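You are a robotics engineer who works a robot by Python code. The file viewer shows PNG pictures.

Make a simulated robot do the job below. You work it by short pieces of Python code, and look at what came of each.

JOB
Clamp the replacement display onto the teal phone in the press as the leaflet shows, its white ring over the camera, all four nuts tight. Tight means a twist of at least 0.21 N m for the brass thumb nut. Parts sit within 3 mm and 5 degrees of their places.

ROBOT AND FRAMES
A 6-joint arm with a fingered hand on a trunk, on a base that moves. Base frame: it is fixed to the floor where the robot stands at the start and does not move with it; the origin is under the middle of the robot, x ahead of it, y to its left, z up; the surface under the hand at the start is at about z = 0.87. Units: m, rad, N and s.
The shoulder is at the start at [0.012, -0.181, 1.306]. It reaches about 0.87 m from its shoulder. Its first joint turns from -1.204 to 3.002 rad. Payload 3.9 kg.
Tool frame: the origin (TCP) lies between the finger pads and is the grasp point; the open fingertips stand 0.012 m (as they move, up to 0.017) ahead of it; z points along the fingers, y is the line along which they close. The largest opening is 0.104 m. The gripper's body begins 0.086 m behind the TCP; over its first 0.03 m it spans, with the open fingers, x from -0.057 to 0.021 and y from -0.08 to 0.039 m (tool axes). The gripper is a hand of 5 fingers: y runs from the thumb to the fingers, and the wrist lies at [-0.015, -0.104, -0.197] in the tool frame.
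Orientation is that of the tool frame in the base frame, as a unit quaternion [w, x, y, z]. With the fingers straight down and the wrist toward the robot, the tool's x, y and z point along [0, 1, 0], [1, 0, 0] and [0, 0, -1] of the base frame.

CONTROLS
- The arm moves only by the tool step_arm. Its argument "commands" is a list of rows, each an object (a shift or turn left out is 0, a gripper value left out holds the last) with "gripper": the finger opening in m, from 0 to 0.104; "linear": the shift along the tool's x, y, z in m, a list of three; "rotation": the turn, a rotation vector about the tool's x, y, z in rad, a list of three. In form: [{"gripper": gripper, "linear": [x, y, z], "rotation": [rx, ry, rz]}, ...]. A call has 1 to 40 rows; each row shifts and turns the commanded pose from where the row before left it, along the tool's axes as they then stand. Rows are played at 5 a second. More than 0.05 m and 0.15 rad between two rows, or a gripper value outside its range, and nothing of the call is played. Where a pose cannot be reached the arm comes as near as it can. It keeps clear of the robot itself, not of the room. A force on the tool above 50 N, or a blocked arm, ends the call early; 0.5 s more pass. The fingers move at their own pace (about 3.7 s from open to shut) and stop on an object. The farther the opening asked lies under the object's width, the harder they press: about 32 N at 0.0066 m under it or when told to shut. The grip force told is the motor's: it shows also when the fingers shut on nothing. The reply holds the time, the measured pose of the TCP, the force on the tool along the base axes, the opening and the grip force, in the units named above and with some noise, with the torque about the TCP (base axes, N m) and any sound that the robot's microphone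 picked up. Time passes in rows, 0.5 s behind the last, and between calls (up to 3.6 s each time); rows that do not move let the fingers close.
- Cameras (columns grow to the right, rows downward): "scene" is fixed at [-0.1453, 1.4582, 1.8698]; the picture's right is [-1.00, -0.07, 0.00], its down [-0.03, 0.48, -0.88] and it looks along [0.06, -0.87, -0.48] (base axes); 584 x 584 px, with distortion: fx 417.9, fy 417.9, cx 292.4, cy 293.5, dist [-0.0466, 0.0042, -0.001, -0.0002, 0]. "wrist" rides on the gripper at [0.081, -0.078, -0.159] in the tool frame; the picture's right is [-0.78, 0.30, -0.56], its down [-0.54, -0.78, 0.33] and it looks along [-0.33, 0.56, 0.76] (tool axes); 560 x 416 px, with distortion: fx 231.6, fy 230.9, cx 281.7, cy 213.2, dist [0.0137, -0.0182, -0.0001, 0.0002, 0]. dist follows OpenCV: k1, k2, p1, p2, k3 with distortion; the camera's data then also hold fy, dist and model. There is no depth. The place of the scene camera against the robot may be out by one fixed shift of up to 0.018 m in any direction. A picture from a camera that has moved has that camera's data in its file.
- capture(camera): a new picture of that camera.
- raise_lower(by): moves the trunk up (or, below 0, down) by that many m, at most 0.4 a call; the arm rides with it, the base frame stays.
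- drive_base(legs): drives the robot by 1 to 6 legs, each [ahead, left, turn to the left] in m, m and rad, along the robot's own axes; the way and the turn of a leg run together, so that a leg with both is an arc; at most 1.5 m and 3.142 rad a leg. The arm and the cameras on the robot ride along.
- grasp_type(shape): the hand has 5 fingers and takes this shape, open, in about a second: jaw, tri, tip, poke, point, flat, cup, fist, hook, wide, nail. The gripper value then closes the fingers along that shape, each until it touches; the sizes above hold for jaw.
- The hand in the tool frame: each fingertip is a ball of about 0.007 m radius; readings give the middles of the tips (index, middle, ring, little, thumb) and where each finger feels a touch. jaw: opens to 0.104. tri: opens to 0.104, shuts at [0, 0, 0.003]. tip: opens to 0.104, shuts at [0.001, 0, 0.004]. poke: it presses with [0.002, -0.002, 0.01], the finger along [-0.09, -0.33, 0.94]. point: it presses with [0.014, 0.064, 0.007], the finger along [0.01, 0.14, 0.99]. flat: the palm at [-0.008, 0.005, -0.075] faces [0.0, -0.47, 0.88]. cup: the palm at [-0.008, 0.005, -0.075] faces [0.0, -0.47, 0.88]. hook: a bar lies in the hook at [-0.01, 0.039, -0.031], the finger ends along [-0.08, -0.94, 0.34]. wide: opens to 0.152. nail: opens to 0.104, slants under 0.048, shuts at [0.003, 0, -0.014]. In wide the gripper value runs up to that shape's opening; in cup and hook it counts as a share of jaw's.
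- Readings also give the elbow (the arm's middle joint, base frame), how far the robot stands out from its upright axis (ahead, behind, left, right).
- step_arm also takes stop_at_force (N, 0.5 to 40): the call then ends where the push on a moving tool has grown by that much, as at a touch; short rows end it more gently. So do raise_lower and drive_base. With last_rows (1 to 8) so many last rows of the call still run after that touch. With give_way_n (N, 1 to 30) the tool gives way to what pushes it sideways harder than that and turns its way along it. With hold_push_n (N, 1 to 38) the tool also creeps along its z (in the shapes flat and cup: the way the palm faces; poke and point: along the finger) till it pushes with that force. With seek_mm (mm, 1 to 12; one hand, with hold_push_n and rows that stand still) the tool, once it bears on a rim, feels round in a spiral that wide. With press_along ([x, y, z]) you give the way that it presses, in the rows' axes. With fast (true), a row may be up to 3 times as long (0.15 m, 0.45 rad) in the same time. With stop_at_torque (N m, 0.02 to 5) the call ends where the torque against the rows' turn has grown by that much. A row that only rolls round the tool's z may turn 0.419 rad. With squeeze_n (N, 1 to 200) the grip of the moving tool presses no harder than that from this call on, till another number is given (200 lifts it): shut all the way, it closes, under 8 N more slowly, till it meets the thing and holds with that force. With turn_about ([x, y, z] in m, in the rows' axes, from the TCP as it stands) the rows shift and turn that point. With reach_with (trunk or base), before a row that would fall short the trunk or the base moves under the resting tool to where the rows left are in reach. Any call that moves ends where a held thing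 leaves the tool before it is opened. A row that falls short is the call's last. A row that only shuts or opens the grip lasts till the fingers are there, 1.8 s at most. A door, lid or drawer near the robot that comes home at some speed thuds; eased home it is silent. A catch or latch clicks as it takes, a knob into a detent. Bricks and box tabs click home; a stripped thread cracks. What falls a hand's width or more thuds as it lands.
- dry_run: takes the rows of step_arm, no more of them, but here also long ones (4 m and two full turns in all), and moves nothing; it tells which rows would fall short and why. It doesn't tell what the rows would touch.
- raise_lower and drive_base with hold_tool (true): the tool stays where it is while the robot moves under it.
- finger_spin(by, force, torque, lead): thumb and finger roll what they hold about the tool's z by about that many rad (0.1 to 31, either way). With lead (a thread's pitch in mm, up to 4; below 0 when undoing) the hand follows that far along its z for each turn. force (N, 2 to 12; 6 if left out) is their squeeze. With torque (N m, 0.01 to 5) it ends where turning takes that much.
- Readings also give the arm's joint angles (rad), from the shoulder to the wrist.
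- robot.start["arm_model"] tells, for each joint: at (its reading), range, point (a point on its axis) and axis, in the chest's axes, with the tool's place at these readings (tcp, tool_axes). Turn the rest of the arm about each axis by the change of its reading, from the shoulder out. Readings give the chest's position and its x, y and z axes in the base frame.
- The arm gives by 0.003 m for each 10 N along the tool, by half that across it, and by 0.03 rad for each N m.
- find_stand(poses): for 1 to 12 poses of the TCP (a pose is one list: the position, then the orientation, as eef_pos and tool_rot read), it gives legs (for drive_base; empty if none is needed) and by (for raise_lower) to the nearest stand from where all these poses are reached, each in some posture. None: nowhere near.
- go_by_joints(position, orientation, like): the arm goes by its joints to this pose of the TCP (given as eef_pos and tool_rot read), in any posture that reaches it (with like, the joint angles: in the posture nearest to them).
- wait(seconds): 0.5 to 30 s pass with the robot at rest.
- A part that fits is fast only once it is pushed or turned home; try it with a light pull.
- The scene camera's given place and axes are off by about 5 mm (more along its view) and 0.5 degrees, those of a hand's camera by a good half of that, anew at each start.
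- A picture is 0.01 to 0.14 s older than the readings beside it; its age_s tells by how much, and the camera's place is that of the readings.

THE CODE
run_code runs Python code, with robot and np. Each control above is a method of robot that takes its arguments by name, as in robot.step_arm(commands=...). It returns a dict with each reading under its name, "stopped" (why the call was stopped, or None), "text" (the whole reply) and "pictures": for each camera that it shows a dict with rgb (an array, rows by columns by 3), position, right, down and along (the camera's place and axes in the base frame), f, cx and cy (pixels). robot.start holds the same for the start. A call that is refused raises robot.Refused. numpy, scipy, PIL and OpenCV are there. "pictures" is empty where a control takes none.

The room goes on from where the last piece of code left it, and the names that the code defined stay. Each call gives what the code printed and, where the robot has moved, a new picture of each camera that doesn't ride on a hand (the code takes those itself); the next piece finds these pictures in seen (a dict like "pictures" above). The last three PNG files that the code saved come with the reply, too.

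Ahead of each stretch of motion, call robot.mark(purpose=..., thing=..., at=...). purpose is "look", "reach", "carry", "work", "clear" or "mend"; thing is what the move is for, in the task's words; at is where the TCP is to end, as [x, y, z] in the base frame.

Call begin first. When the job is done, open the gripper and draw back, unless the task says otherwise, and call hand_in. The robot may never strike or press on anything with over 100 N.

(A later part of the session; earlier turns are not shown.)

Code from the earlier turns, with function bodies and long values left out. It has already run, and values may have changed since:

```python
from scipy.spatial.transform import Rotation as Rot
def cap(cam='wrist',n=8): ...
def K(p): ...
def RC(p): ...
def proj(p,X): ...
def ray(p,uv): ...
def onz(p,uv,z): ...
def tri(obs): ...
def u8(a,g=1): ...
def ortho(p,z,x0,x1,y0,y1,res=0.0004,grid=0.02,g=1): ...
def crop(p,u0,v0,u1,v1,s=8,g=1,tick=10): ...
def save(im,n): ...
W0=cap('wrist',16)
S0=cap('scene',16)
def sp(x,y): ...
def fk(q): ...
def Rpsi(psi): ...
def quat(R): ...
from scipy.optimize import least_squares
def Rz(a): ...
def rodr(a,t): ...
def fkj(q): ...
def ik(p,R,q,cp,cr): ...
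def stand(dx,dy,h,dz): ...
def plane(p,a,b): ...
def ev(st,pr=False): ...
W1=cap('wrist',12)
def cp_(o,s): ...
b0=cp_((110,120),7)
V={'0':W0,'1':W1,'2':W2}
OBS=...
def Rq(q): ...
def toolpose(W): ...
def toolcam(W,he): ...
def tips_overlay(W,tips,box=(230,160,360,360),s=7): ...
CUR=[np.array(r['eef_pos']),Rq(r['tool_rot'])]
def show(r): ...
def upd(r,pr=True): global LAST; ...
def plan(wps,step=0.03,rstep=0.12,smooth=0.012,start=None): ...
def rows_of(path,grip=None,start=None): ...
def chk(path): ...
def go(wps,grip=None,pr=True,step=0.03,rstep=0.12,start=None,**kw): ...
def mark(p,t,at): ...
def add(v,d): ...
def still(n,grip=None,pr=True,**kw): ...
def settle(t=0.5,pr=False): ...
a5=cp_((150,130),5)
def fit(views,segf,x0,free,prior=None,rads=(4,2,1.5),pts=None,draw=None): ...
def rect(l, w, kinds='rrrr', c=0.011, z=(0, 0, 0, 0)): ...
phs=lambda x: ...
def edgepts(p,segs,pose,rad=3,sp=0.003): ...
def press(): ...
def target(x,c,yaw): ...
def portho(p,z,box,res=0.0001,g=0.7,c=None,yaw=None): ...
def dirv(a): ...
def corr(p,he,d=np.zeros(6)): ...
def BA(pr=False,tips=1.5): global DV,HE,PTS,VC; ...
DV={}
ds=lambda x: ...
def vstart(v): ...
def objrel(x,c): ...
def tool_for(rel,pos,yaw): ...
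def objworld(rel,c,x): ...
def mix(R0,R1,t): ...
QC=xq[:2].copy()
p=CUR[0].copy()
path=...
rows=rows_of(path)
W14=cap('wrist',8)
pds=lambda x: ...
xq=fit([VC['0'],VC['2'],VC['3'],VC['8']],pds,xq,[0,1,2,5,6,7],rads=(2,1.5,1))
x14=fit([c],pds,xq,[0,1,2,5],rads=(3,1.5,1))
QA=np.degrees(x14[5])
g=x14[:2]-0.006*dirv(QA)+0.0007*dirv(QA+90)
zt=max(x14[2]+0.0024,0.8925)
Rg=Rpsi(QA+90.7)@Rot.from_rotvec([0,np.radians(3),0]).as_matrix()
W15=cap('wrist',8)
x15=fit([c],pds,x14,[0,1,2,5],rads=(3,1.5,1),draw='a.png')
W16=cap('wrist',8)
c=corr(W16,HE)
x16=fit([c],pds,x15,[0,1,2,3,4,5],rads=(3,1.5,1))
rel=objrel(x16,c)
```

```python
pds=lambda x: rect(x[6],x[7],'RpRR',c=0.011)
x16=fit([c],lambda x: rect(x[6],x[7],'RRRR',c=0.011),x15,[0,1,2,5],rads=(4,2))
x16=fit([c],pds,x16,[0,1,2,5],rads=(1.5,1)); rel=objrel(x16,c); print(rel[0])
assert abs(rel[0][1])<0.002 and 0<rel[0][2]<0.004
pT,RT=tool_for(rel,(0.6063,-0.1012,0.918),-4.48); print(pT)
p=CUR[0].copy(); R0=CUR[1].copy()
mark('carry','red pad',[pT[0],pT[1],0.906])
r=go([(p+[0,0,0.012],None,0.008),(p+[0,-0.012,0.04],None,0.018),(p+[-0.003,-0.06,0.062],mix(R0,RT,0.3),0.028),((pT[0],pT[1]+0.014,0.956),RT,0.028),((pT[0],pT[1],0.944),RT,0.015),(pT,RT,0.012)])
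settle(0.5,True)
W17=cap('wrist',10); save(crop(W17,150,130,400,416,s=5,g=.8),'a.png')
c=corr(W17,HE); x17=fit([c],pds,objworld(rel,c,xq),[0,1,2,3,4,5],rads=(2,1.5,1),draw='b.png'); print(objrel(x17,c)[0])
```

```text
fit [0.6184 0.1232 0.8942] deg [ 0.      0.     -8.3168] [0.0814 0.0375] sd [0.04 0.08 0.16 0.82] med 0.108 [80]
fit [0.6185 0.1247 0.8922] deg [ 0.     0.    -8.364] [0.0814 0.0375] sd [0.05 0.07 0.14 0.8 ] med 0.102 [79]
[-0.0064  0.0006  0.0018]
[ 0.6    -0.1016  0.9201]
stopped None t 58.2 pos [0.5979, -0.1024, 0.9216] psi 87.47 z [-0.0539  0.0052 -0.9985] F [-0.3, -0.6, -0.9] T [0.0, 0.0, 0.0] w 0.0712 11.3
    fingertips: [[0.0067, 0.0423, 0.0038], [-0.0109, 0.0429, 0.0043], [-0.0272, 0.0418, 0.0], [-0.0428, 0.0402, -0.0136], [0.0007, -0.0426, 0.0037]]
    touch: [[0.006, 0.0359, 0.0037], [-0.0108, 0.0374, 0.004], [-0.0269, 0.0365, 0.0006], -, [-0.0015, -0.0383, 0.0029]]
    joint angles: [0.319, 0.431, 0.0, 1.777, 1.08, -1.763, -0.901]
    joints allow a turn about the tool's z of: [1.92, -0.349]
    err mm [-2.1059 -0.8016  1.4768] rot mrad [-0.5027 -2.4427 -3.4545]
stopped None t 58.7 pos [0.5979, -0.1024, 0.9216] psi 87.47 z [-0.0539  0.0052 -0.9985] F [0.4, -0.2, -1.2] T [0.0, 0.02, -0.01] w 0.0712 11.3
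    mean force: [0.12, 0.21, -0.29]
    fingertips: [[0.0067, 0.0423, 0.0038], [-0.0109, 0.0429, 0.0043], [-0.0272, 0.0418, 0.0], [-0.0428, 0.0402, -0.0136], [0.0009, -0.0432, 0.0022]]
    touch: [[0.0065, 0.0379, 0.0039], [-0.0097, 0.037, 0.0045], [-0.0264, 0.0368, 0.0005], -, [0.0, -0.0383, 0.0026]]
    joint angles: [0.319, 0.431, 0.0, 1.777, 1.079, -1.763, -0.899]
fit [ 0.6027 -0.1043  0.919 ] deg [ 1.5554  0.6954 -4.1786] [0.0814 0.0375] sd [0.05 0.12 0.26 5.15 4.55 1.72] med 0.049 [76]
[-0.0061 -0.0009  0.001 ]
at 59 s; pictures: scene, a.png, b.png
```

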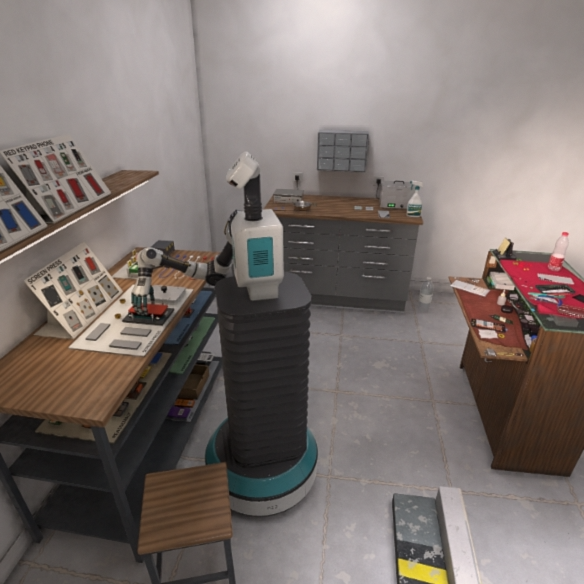

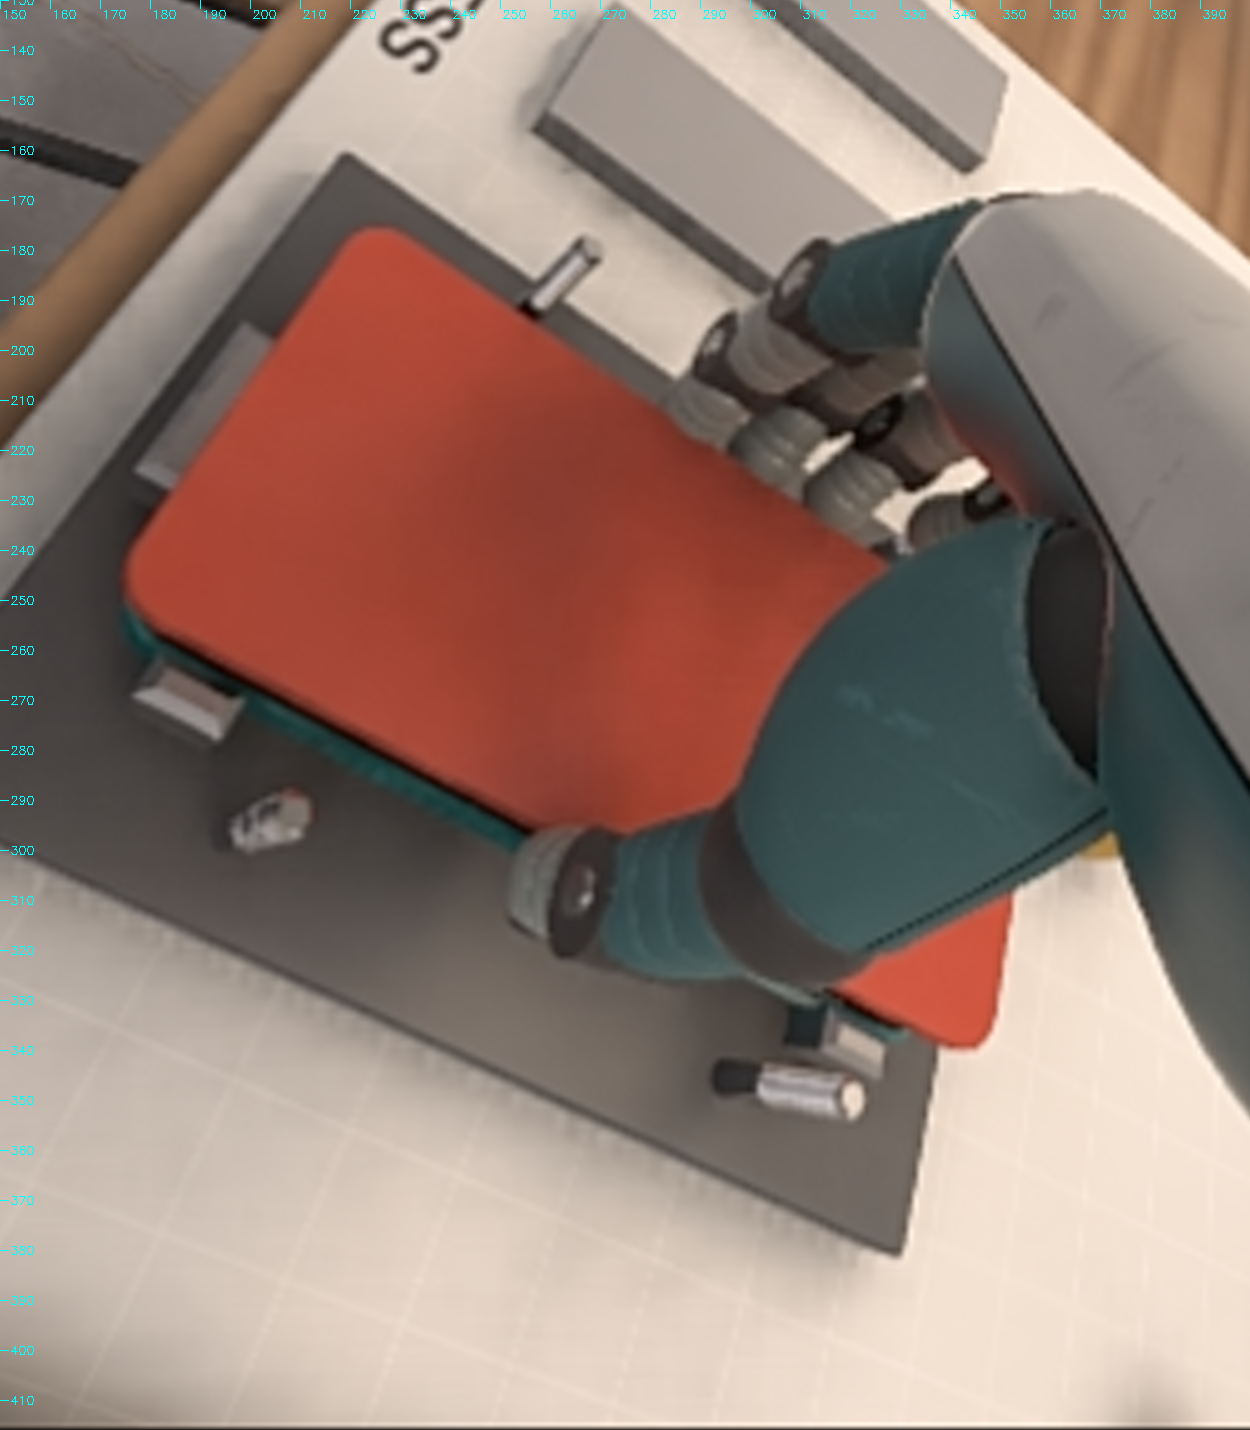

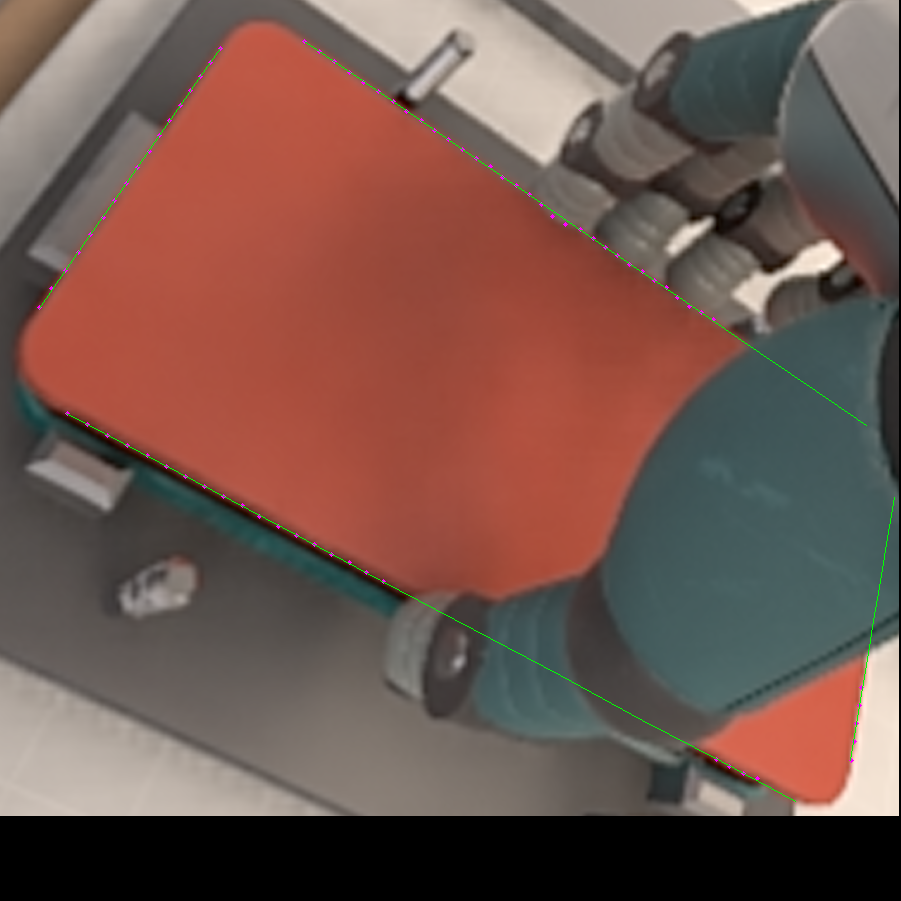

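```python
V['17']=W17
add('17',{'bNL':a5(346,150),'sFR':a5(852,1099),'bFR':a5(903,1258),'gFR':a5(860,1044),'sNL':a5(590,248),'sNR':a5(294,815)})
BA(); PC,PA=press()
c=VC['17']; x17=fit([c],pds,objworld(objrel(x17,corr(W17,HE)),c,xq),[0,1,2,3,4,5],rads=(1.5,1)); rel=objrel(x17,c)
pT,RT=tool_for(rel,(0.6065,-0.1011,0.9075),-4.47); print(pT,c['tp'])
assert np.linalg.norm((pT-c['tp'])[:2])<0.006
mark('carry','red pad',pT-[0,0,0.005])
r=go([(pT+[0,0,0.003],RT,0.003),(pT,None,0.002)],start=vstart('17'),stop_at_force=4); settle()
W18=cap('wrist',10); save(crop(W18,150,130,400,416,s=5,g=.8),'a.png')
```

```text
HE [-3.4985 -0.2265  0.6531  3.37    1.1355 -1.4871] sd [0.8999 0.8365 1.0156 2.8084 2.3592 3.0974] cost 97.61209959911545
8 [ 0.32  0.83  1.26 -0.29 -1.23 -0.39]
11 [ 1.42 -0.12 -0.23  2.47  0.96  3.93]
17 [1.78 0.6  0.57 4.44 1.44 2.22]
{'sNL': 0.22, 'sNR': 0.14, 'bNL': 0.09, 'sFR': 0.03, 'bFR': 0.18, 'gFR': 0.12}
press [ 0.607  -0.1013  0.9237] (np.float64(-4.508684245572754), np.float64(-4.410669041542619)) [ 0.6064 -0.1011  0.8891]
fit [ 0.6045 -0.1037  0.9197] deg [ 1.7878  0.7766 -4.0426] [0.0814 0.0375] sd [0.05 0.11 0.25 5.02 4.47 1.71] med 0.079 [76]
[ 0.6005 -0.0999  0.9086] [ 0.5985 -0.1026  0.9209]
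stopped None t 60.1 pos [0.5994, -0.0991, 0.9101] psi 86.93 z [-0.0387 -0.027  -0.9989] F [-0.8, 0.8, -0.2] T [0.0, 0.07, 0.0] w 0.0724 11.4
    fingertips: [[0.0067, 0.0423, 0.0038], [-0.0109, 0.0429, 0.0043], [-0.0272, 0.0418, 0.0], [-0.0428, 0.0402, -0.0136], [-0.0004, -0.0428, 0.0032]]
    touch: [[0.0058, 0.038, 0.0039], [-0.0094, 0.0373, 0.0039], [-0.0264, 0.0371, 0.0004], -, [0.0005, -0.0373, 0.0033]]
    joint angles: [0.316, 0.386, 0.0, 1.765, 0.995, -1.763, -0.925]
    joints allow a turn about the tool's z of: [1.396, -0.349]
    err mm [-1.1132  0.7567  1.4678] rot mrad [-4.7881 -7.4265 -5.367 ]
at 61 s; pictures: scene, a.png
```

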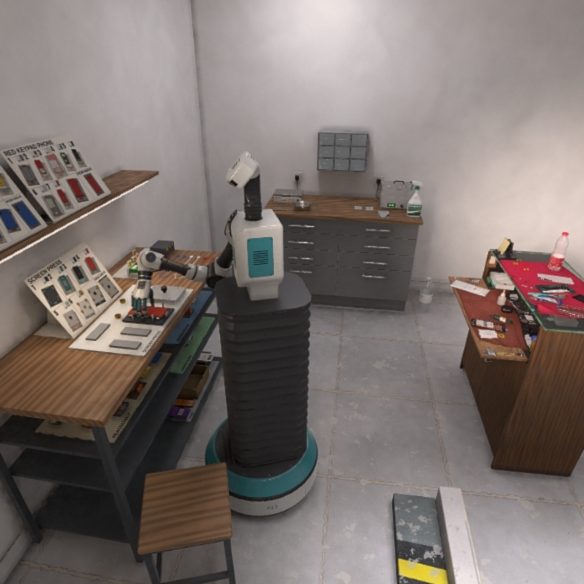

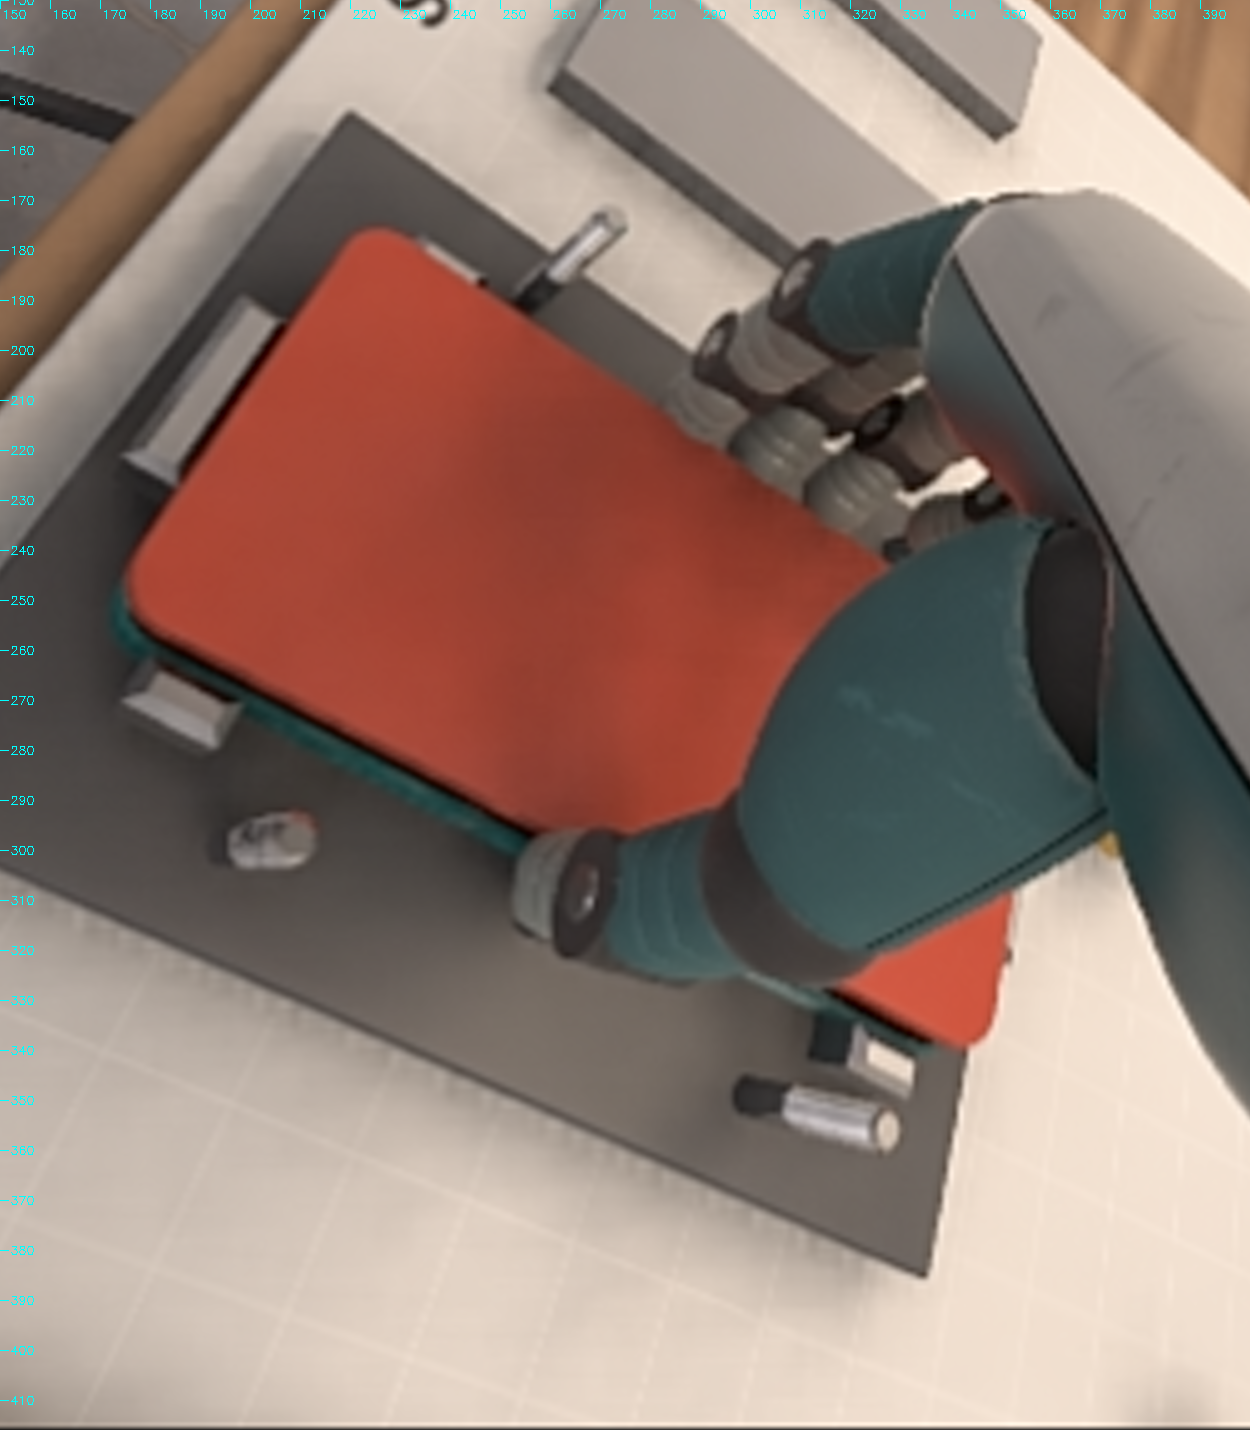

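```python
def locate(W,obs,d0=np.zeros(6),sp=0.0015,sr=0.003):
    def fun(d):
        c=corr(W,HE,d); return np.r_[((proj(c,[PTS[k] for k in obs])-list(obs.values()))/0.2).ravel(),(d-d0)[:3]/sp,(d-d0)[3:]/sr]
    s=least_squares(fun,d0,x_scale=0.001,loss='soft_l1',f_scale=2); print('loc',np.round(s.x*1000,2),np.round(s.fun[:-6]*.2,2)); c=corr(W,HE,s.x); c['d']=s.x; return c
c=locate(W18,{'bNL':a5(350,109),'sFR':a5(886,1130),'bFR':a5(928,1279),'gFR':a5(890,1062),'sNL':a5(613,217),'sNR':a5(299,838)},DV['17'])
x18=fit([c],pds,objworld(rel,c,xq),[0,1,2,3,4,5],rads=(1.5,1)); rel=objrel(x18,c)
pT,RT=tool_for(rel,(0.6065,-0.1011,0.9005),-4.47); print(pT,c['tp'])
assert np.linalg.norm((pT-c['tp'])[:2])<0.003
mark('carry','red pad',pT)
r=go([((pT[0],pT[1],c['tp'][2]-0.0015),RT,0.002),(pT,None,0.0015)],start=[c['tp'],c['tR']],stop_at_force=4); settle(pr=True)
W19=cap('wrist',10); save(crop(W19,150,130,400,416,s=5,g=.8),'a.png')
c=corr(W19,HE,c['d']); x19=fit([c],pds,objworld(rel,c,xq),[0,1,2,3,4,5],rads=(2,1))
```

```text
loc [ 1.07  0.75 -0.49  6.1  -1.94  3.74] [ 0.03 -0.05  0.21 -0.05  0.11 -0.11 -0.09 -0.07  0.2   0.35 -0.52  0.01]
fit [ 0.6067 -0.1004  0.9073] deg [ 0.3964  0.1855 -4.0198] [0.0814 0.0375] sd [0.05 0.11 0.27 5.32 4.66 1.6 ] med 0.102 [79]
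[ 0.6001 -0.0998  0.9017] [ 0.6003 -0.0991  0.9085]
stopped stopped in row 6: the force on the tool changed by as much as was asked; the commanded pose now lies on the row's line, as far along as the tool got t 62.5 pos [0.5992, -0.0988, 0.9062] psi 86.48 z [-0.039  -0.0308 -0.9988] F [-0.6, -1.8, 1.1] T [0.02, 0.01, -0.01] w 0.0724 10.8
    fingertips: [[0.0067, 0.0423, 0.0038], [-0.0113, 0.0422, 0.0036], [-0.0272, 0.0418, 0.0], [-0.0428, 0.0402, -0.0136], [-0.0004, -0.0428, 0.0032]]
    touch: [[0.0062, 0.0366, 0.0036], [-0.0107, 0.0369, 0.0039], [-0.027, 0.037, -0.0004], -, [-0.0007, -0.0377, 0.0021]]
    joint angles: [0.309, 0.382, 0.0, 1.761, 0.983, -1.756, -0.927]
    joints allow a turn about the tool's z of: [1.396, -0.349]
    stopped in row 6: the force on the tool changed by as much as was asked; the commanded pose now lies on the row's line, as far along as the tool got
    err mm [-0.9451  1.0067  4.5381] rot mrad [-6.3323  1.4409 -3.6021]
stopped None t 63.0 pos [0.5991, -0.0989, 0.9062] psi 86.48 z [-0.039  -0.0328 -0.9987] F [0.4, 0.1, 1.3] T [0.05, -0.01, 0.11] w 0.0699 11.2
    mean force: [0.83, -0.9, 1.02]
    fingertips: [[0.0067, 0.0423, 0.0038], [-0.0113, 0.0422, 0.0036], [-0.0278, 0.0426, -0.0005], [-0.0428, 0.0402, -0.0136], [-0.0004, -0.0428, 0.0032]]
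    touch: [[0.0058, 0.0372, 0.004], [-0.0111, 0.0375, 0.0039], [-0.0283, 0.036, -0.0002], -, [-0.0002, -0.0374, 0.0026]]
    joint angles: [0.311, 0.382, 0.0, 1.761, 0.983, -1.758, -0.929]
fit [ 0.6065 -0.1011  0.9035] deg [-0.3593  0.5733 -4.1211] [0.0814 0.0375] sd [0.05 0.13 0.27 5.1  4.42 1.73] med 0.104 [77]
at 63 s; pictures: scene, a.png
```

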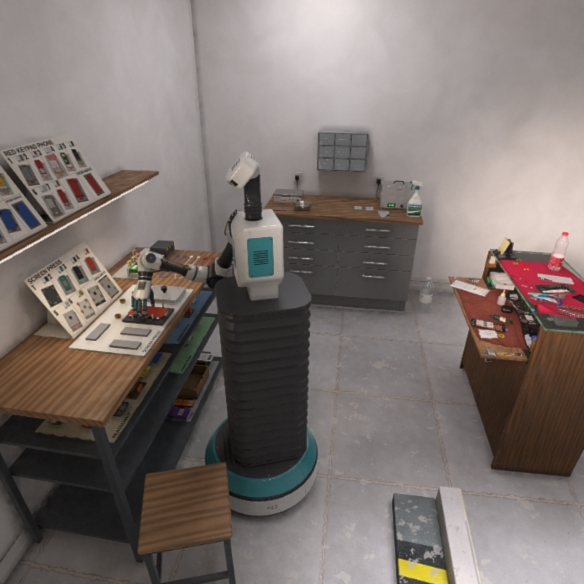

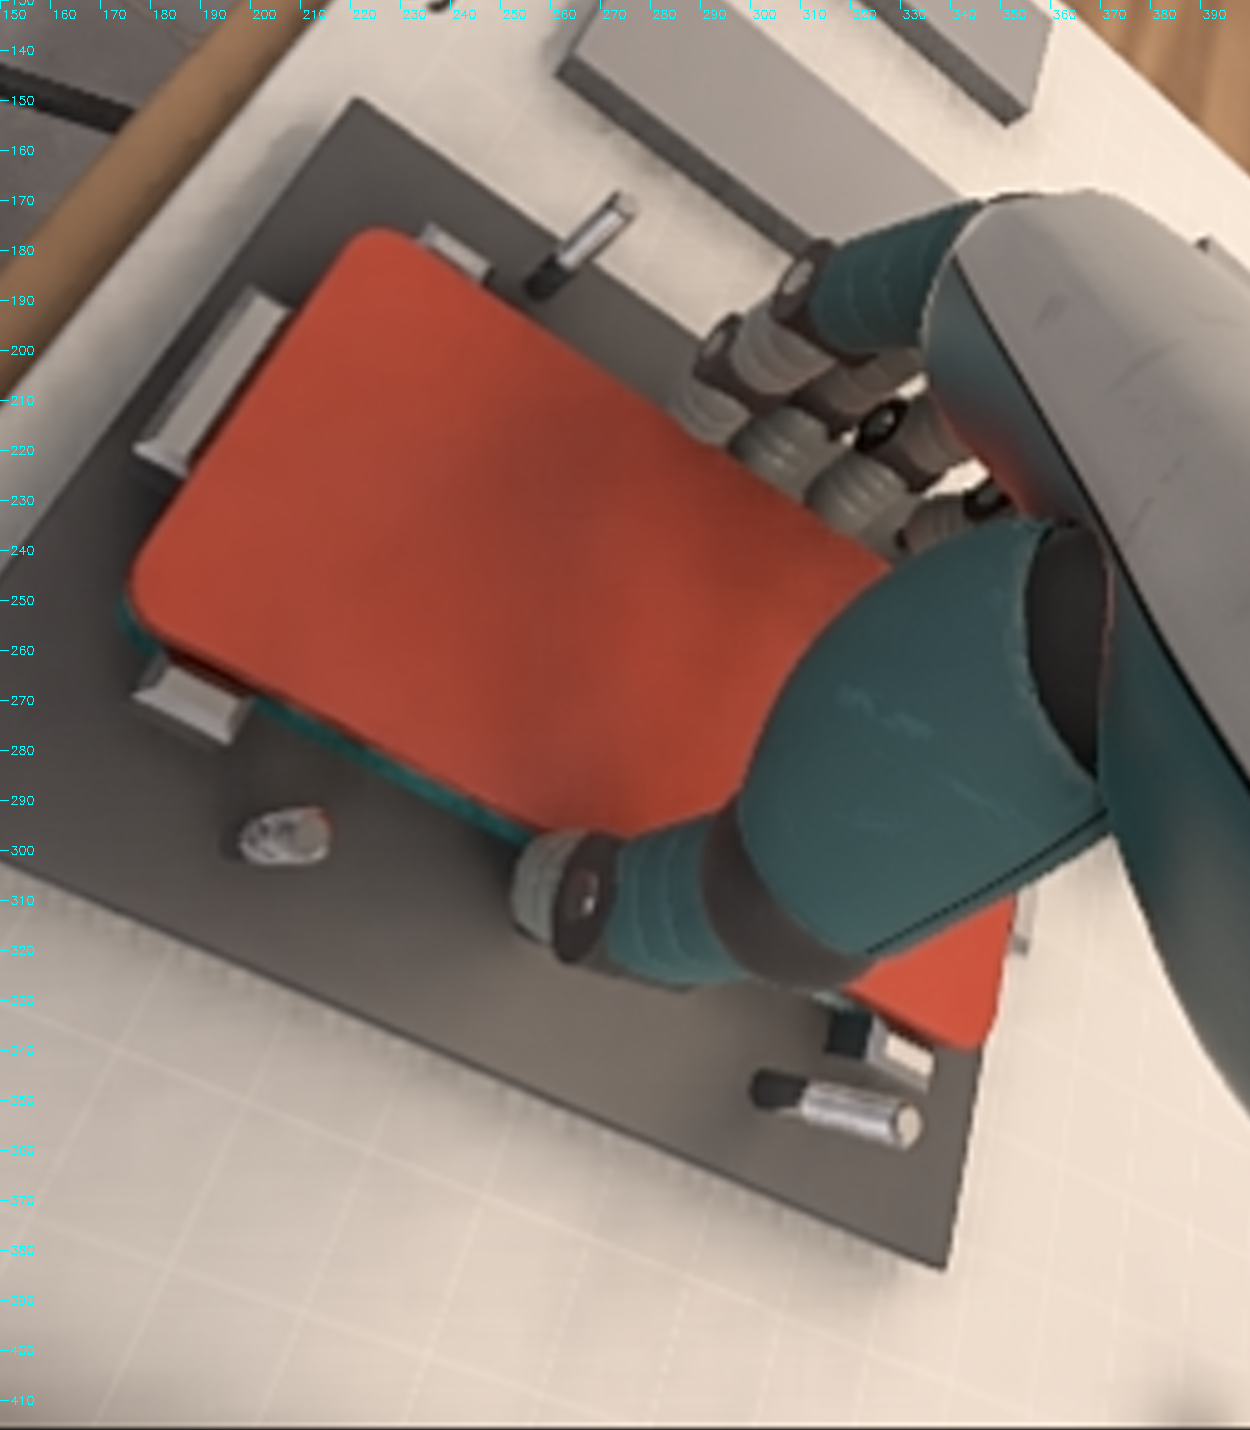

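```python
mark('clear','red pad',CUR[0])
r=still(1,grip=0.081)
W20=cap('wrist',10); save(crop(W20,150,130,400,416,s=5,g=.8),'a.png')
c=corr(W20,HE,DV['17']); x20=fit([c],pds,objworld(rel,c,xq),[0,1,2,3,4,5],rads=(2,1))
save(crop(W1,215,320,390,416,s=9,g=.7),'b.png')
save(np.hstack([crop(W0,275,230,320,270,s=16,g=.6),crop(S0,153,278,175.5,298,s=32,g=.6)]),'c.png')
```

```text
stopped None t 64.0 pos [0.5998, -0.1002, 0.9053] psi 86.37 z [-0.0411 -0.0347 -0.9986] F [-0.2, -0.4, 1.3] T [0.04, -0.03, -0.02] w 0.0798 0.0
    mean force: [-0.03, -0.17, 0.64]
    fingertips: [[0.0061, 0.0467, 0.0043], [-0.0106, 0.048, 0.0039], [-0.0285, 0.0483, 0.0004], [-0.0423, 0.0488, -0.0141], [0.0009, -0.0496, 0.0031]]
    joint angles: [0.311, 0.379, 0.0, 1.759, 0.977, -1.756, -0.929]
    joints allow a turn about the tool's z of: [1.396, -0.349]
fit [ 0.6062 -0.1003  0.9037] deg [ 0.8877  0.2041 -4.4013] [0.0814 0.0375] sd [0.05 0.09 0.24 4.61 4.06 1.39] med 0.079 [79]
at 64 s; pictures: scene, a.png, b.png, c.png
```

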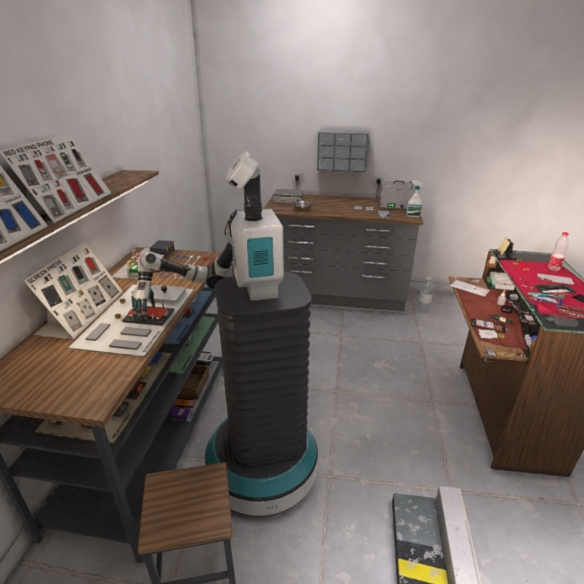

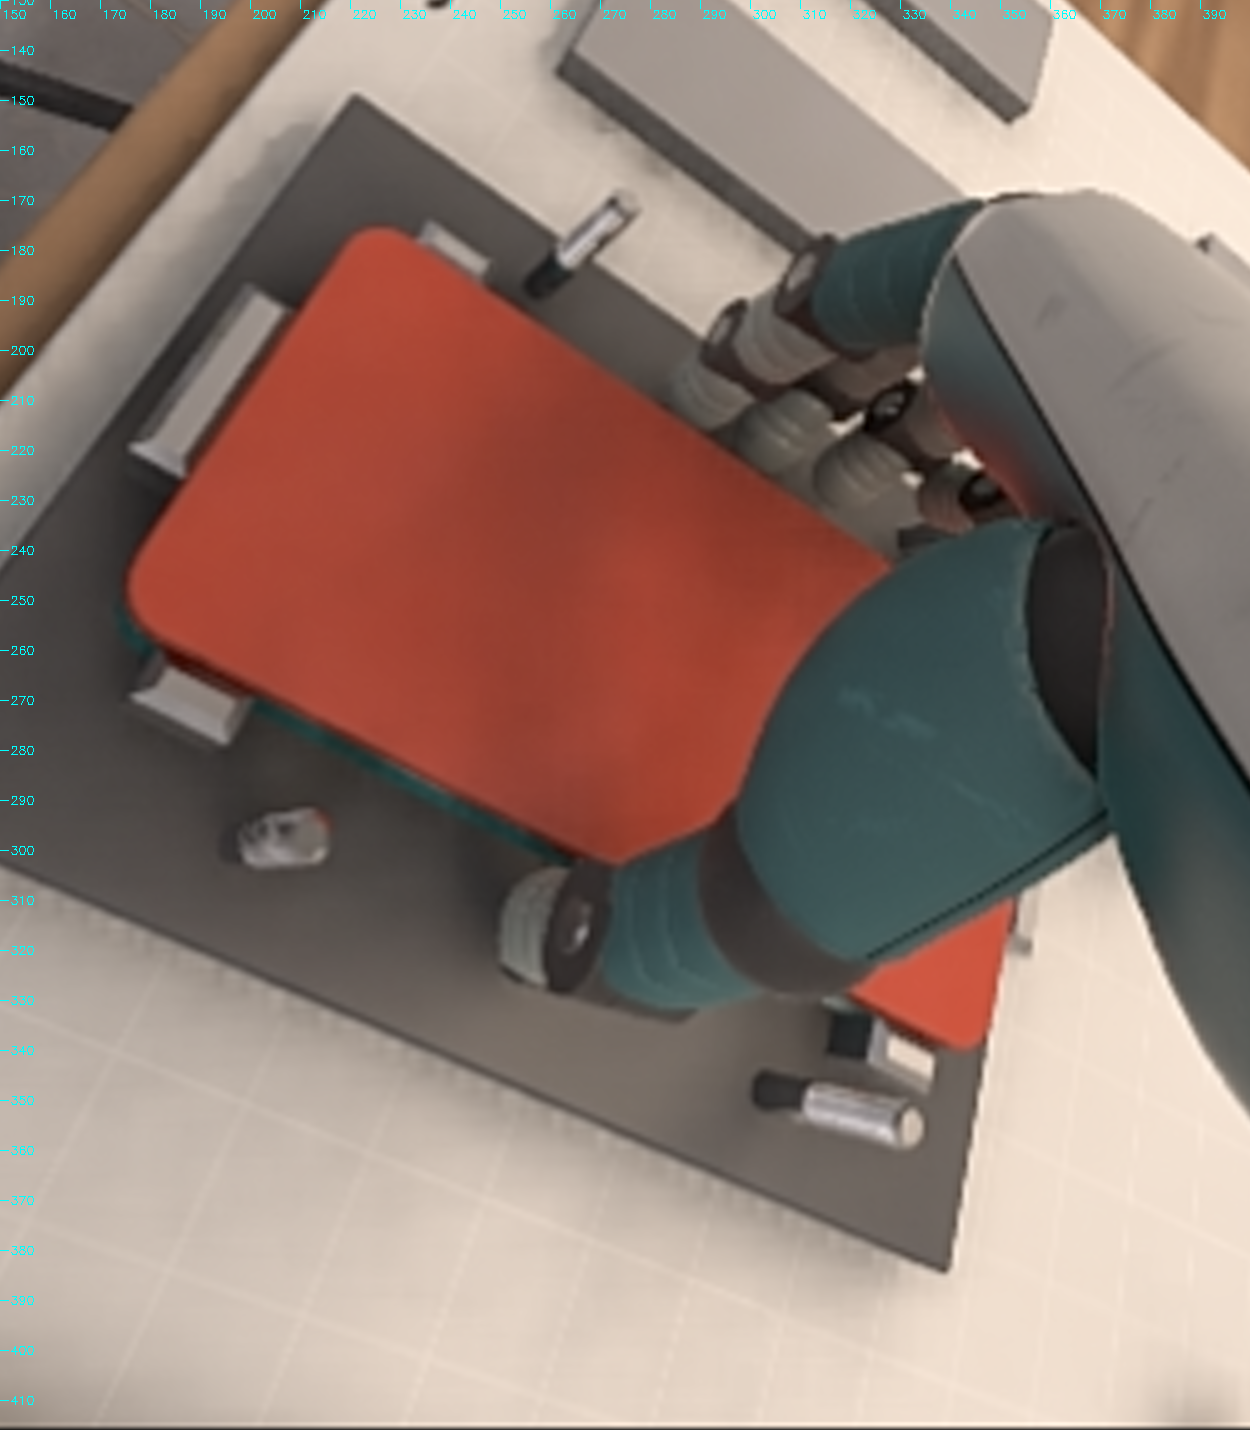

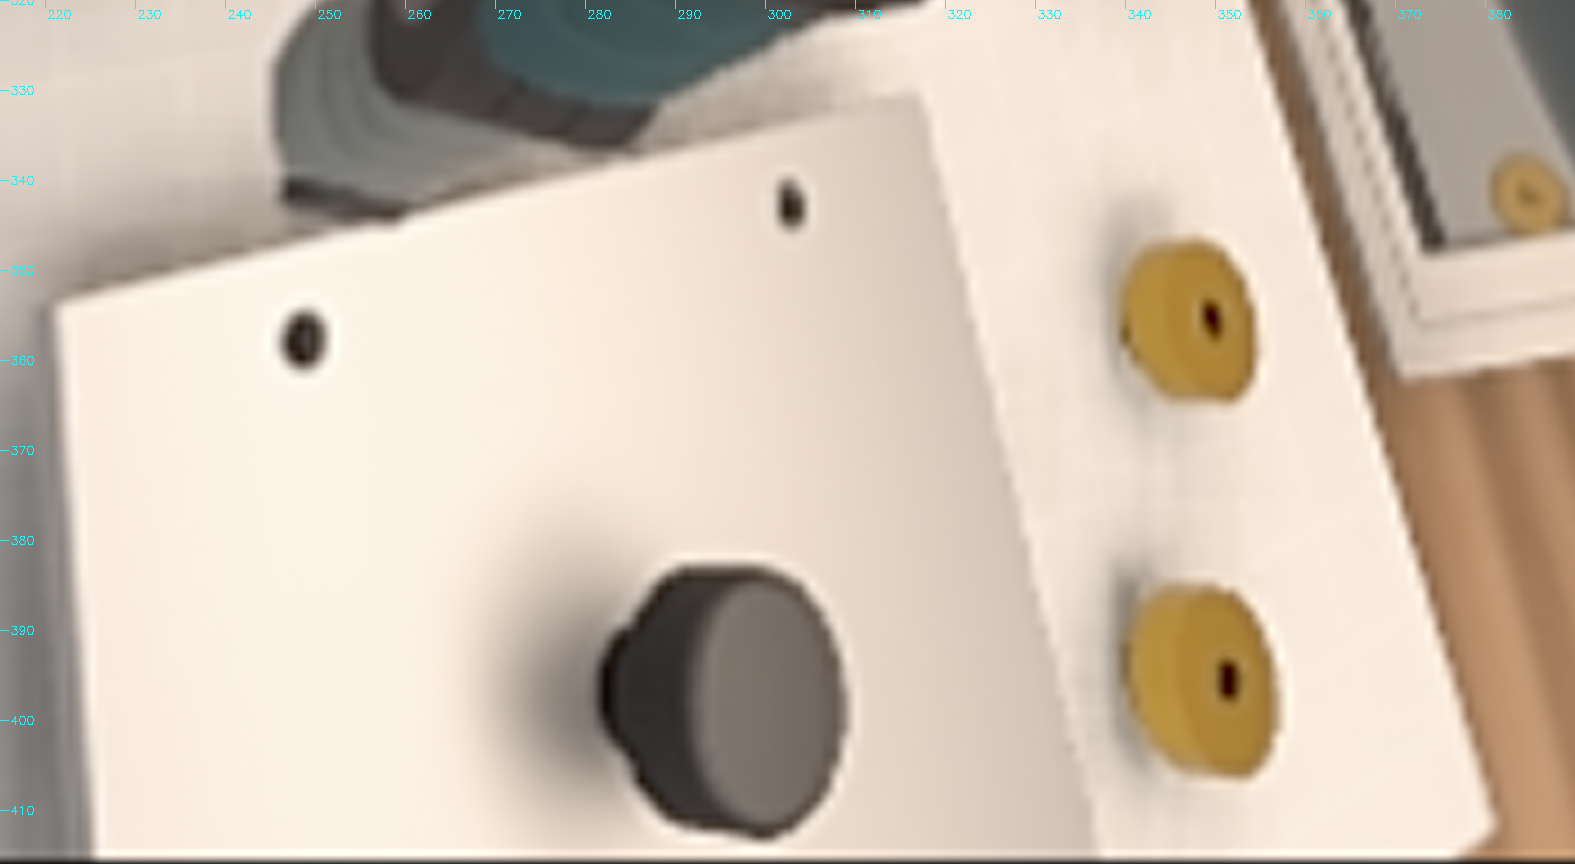

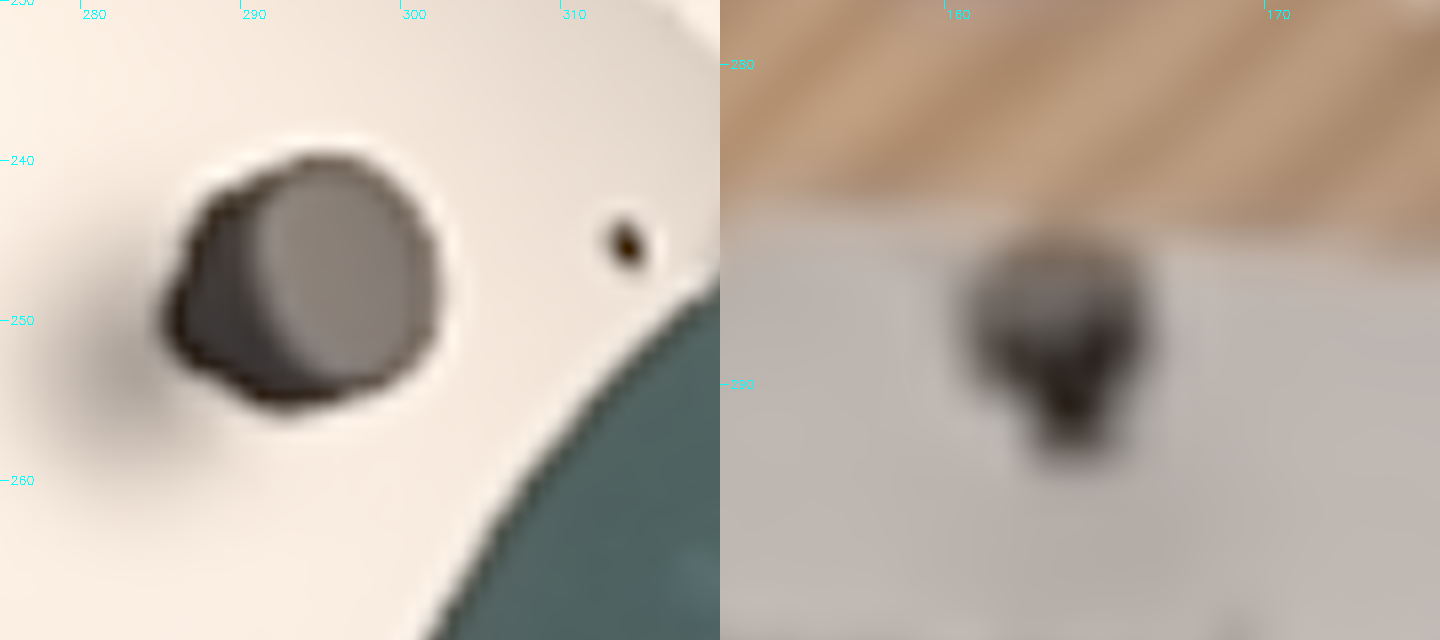

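```python
k0=cp_((275,230),16); k1=cp_((215,320),9)
add('1',{'hNL':k1(304,340),'hFL':k1(791,204),'knob':k1(767,703)}); add('0',{'knob':k0(343,270),'hFR':b0(1429,877)})
KN,e=tri([(VC[v],uv) for v,uv in OBS['knob'].items()]); print(KN,e)
H={k:tri([(VC[v],uv) for v,uv in OBS[k].items()])[0] for k in ['hNL','hFL']}; H['hFR']=onz(VC['0'],OBS['hFR']['0'],H['hNL'][2])[0]; print(H,(H['hNL']+H['hFR'])/2)
print('knob dia',np.linalg.norm(np.diff(onz(VC['1'],[k1(755,567),k1(765,841)],KN[2]),axis=0)))
NUT={1:PTS['nut1'],2:onz(VC['0'],b0(1189,309),0.8936)[0],3:onz(VC['1'],k1(1212,319),0.8936)[0],4:onz(VC['1'],k1(1229,679),0.8936)[0]}; print(NUT)
g=KN[:2]-0.002*dirv(-4.5); Rg=Rpsi(85.5); p=CUR[0].copy()
path=plan([(p+[0,0,0.012],None,0.01),(p+[0,-0.002,0.04],None,0.02),(p+[0.0,-0.03,0.053],Rg,0.03),((g[0],g[1]+0.04,0.957),Rg,0.03),((g[0],g[1]+0.005,0.951),Rg,0.02),((*g,0.943),Rg,0.01)])
rows=rows_of(path); ms,q=chk(path); print(ms,q); assert ms.min()>0.05 and 0.912<KN[2]<0.926
for k in rows[3:]: k['gripper']=0.042
mark('reach','top plate',[*g,0.918])
r=upd(robot.step_arm(commands=rows)); settle()
W21=cap('wrist',10); save(crop(W21,0,0,560,416,s=2.5,tick=50),'a.png'); save(crop(W21,150,140,400,400,s=6),'b.png')
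```

```text
[ 0.599  -0.2983  0.9207] [array([-0.36, -0.13]), array([ 0.22, -0.1 ])]
{'hNL': array([ 0.5544, -0.2394,  0.8934]), 'hFL': array([ 0.6509, -0.247 ,  0.8935]), 'hFR': array([ 0.6417, -0.3556,  0.8934])} [ 0.5981 -0.2975  0.8934]
knob dia 0.03003257700446074
{1: array([ 0.7392, -0.0748,  0.8937]), 2: array([ 0.7751, -0.2085,  0.8936]), 3: array([ 0.7488, -0.2932,  0.8936]), 4: array([ 0.7225, -0.3426,  0.8936])}
[0.25 0.23 0.2  0.28 0.36 0.43 0.49 0.54 0.58 0.6  0.6  0.6 ] [ 0.0877  1.0961  0.      1.6182  1.6906 -1.4081 -1.1706]
stopped None t 66.9 pos [0.5972, -0.2984, 0.9416] psi 85.76 z [-0.002   0.0001 -1.    ] F [0.2, -0.1, 0.3] T [0.0, 0.02, 0.01] w 0.042 0.0
    fingertips: [[0.0057, 0.0276, 0.0041], [-0.0108, 0.0288, 0.0036], [-0.0283, 0.0294, 0.0001], [-0.0417, 0.0311, -0.0125], [-0.0001, -0.0291, 0.0027]]
    joint angles: [0.075, 1.103, 0.0, 1.641, 1.689, -1.398, -1.157]
    joints allow a turn about the tool's z of: [0.349, -0.524]
at 67 s; pictures: scene, a.png, b.png
```

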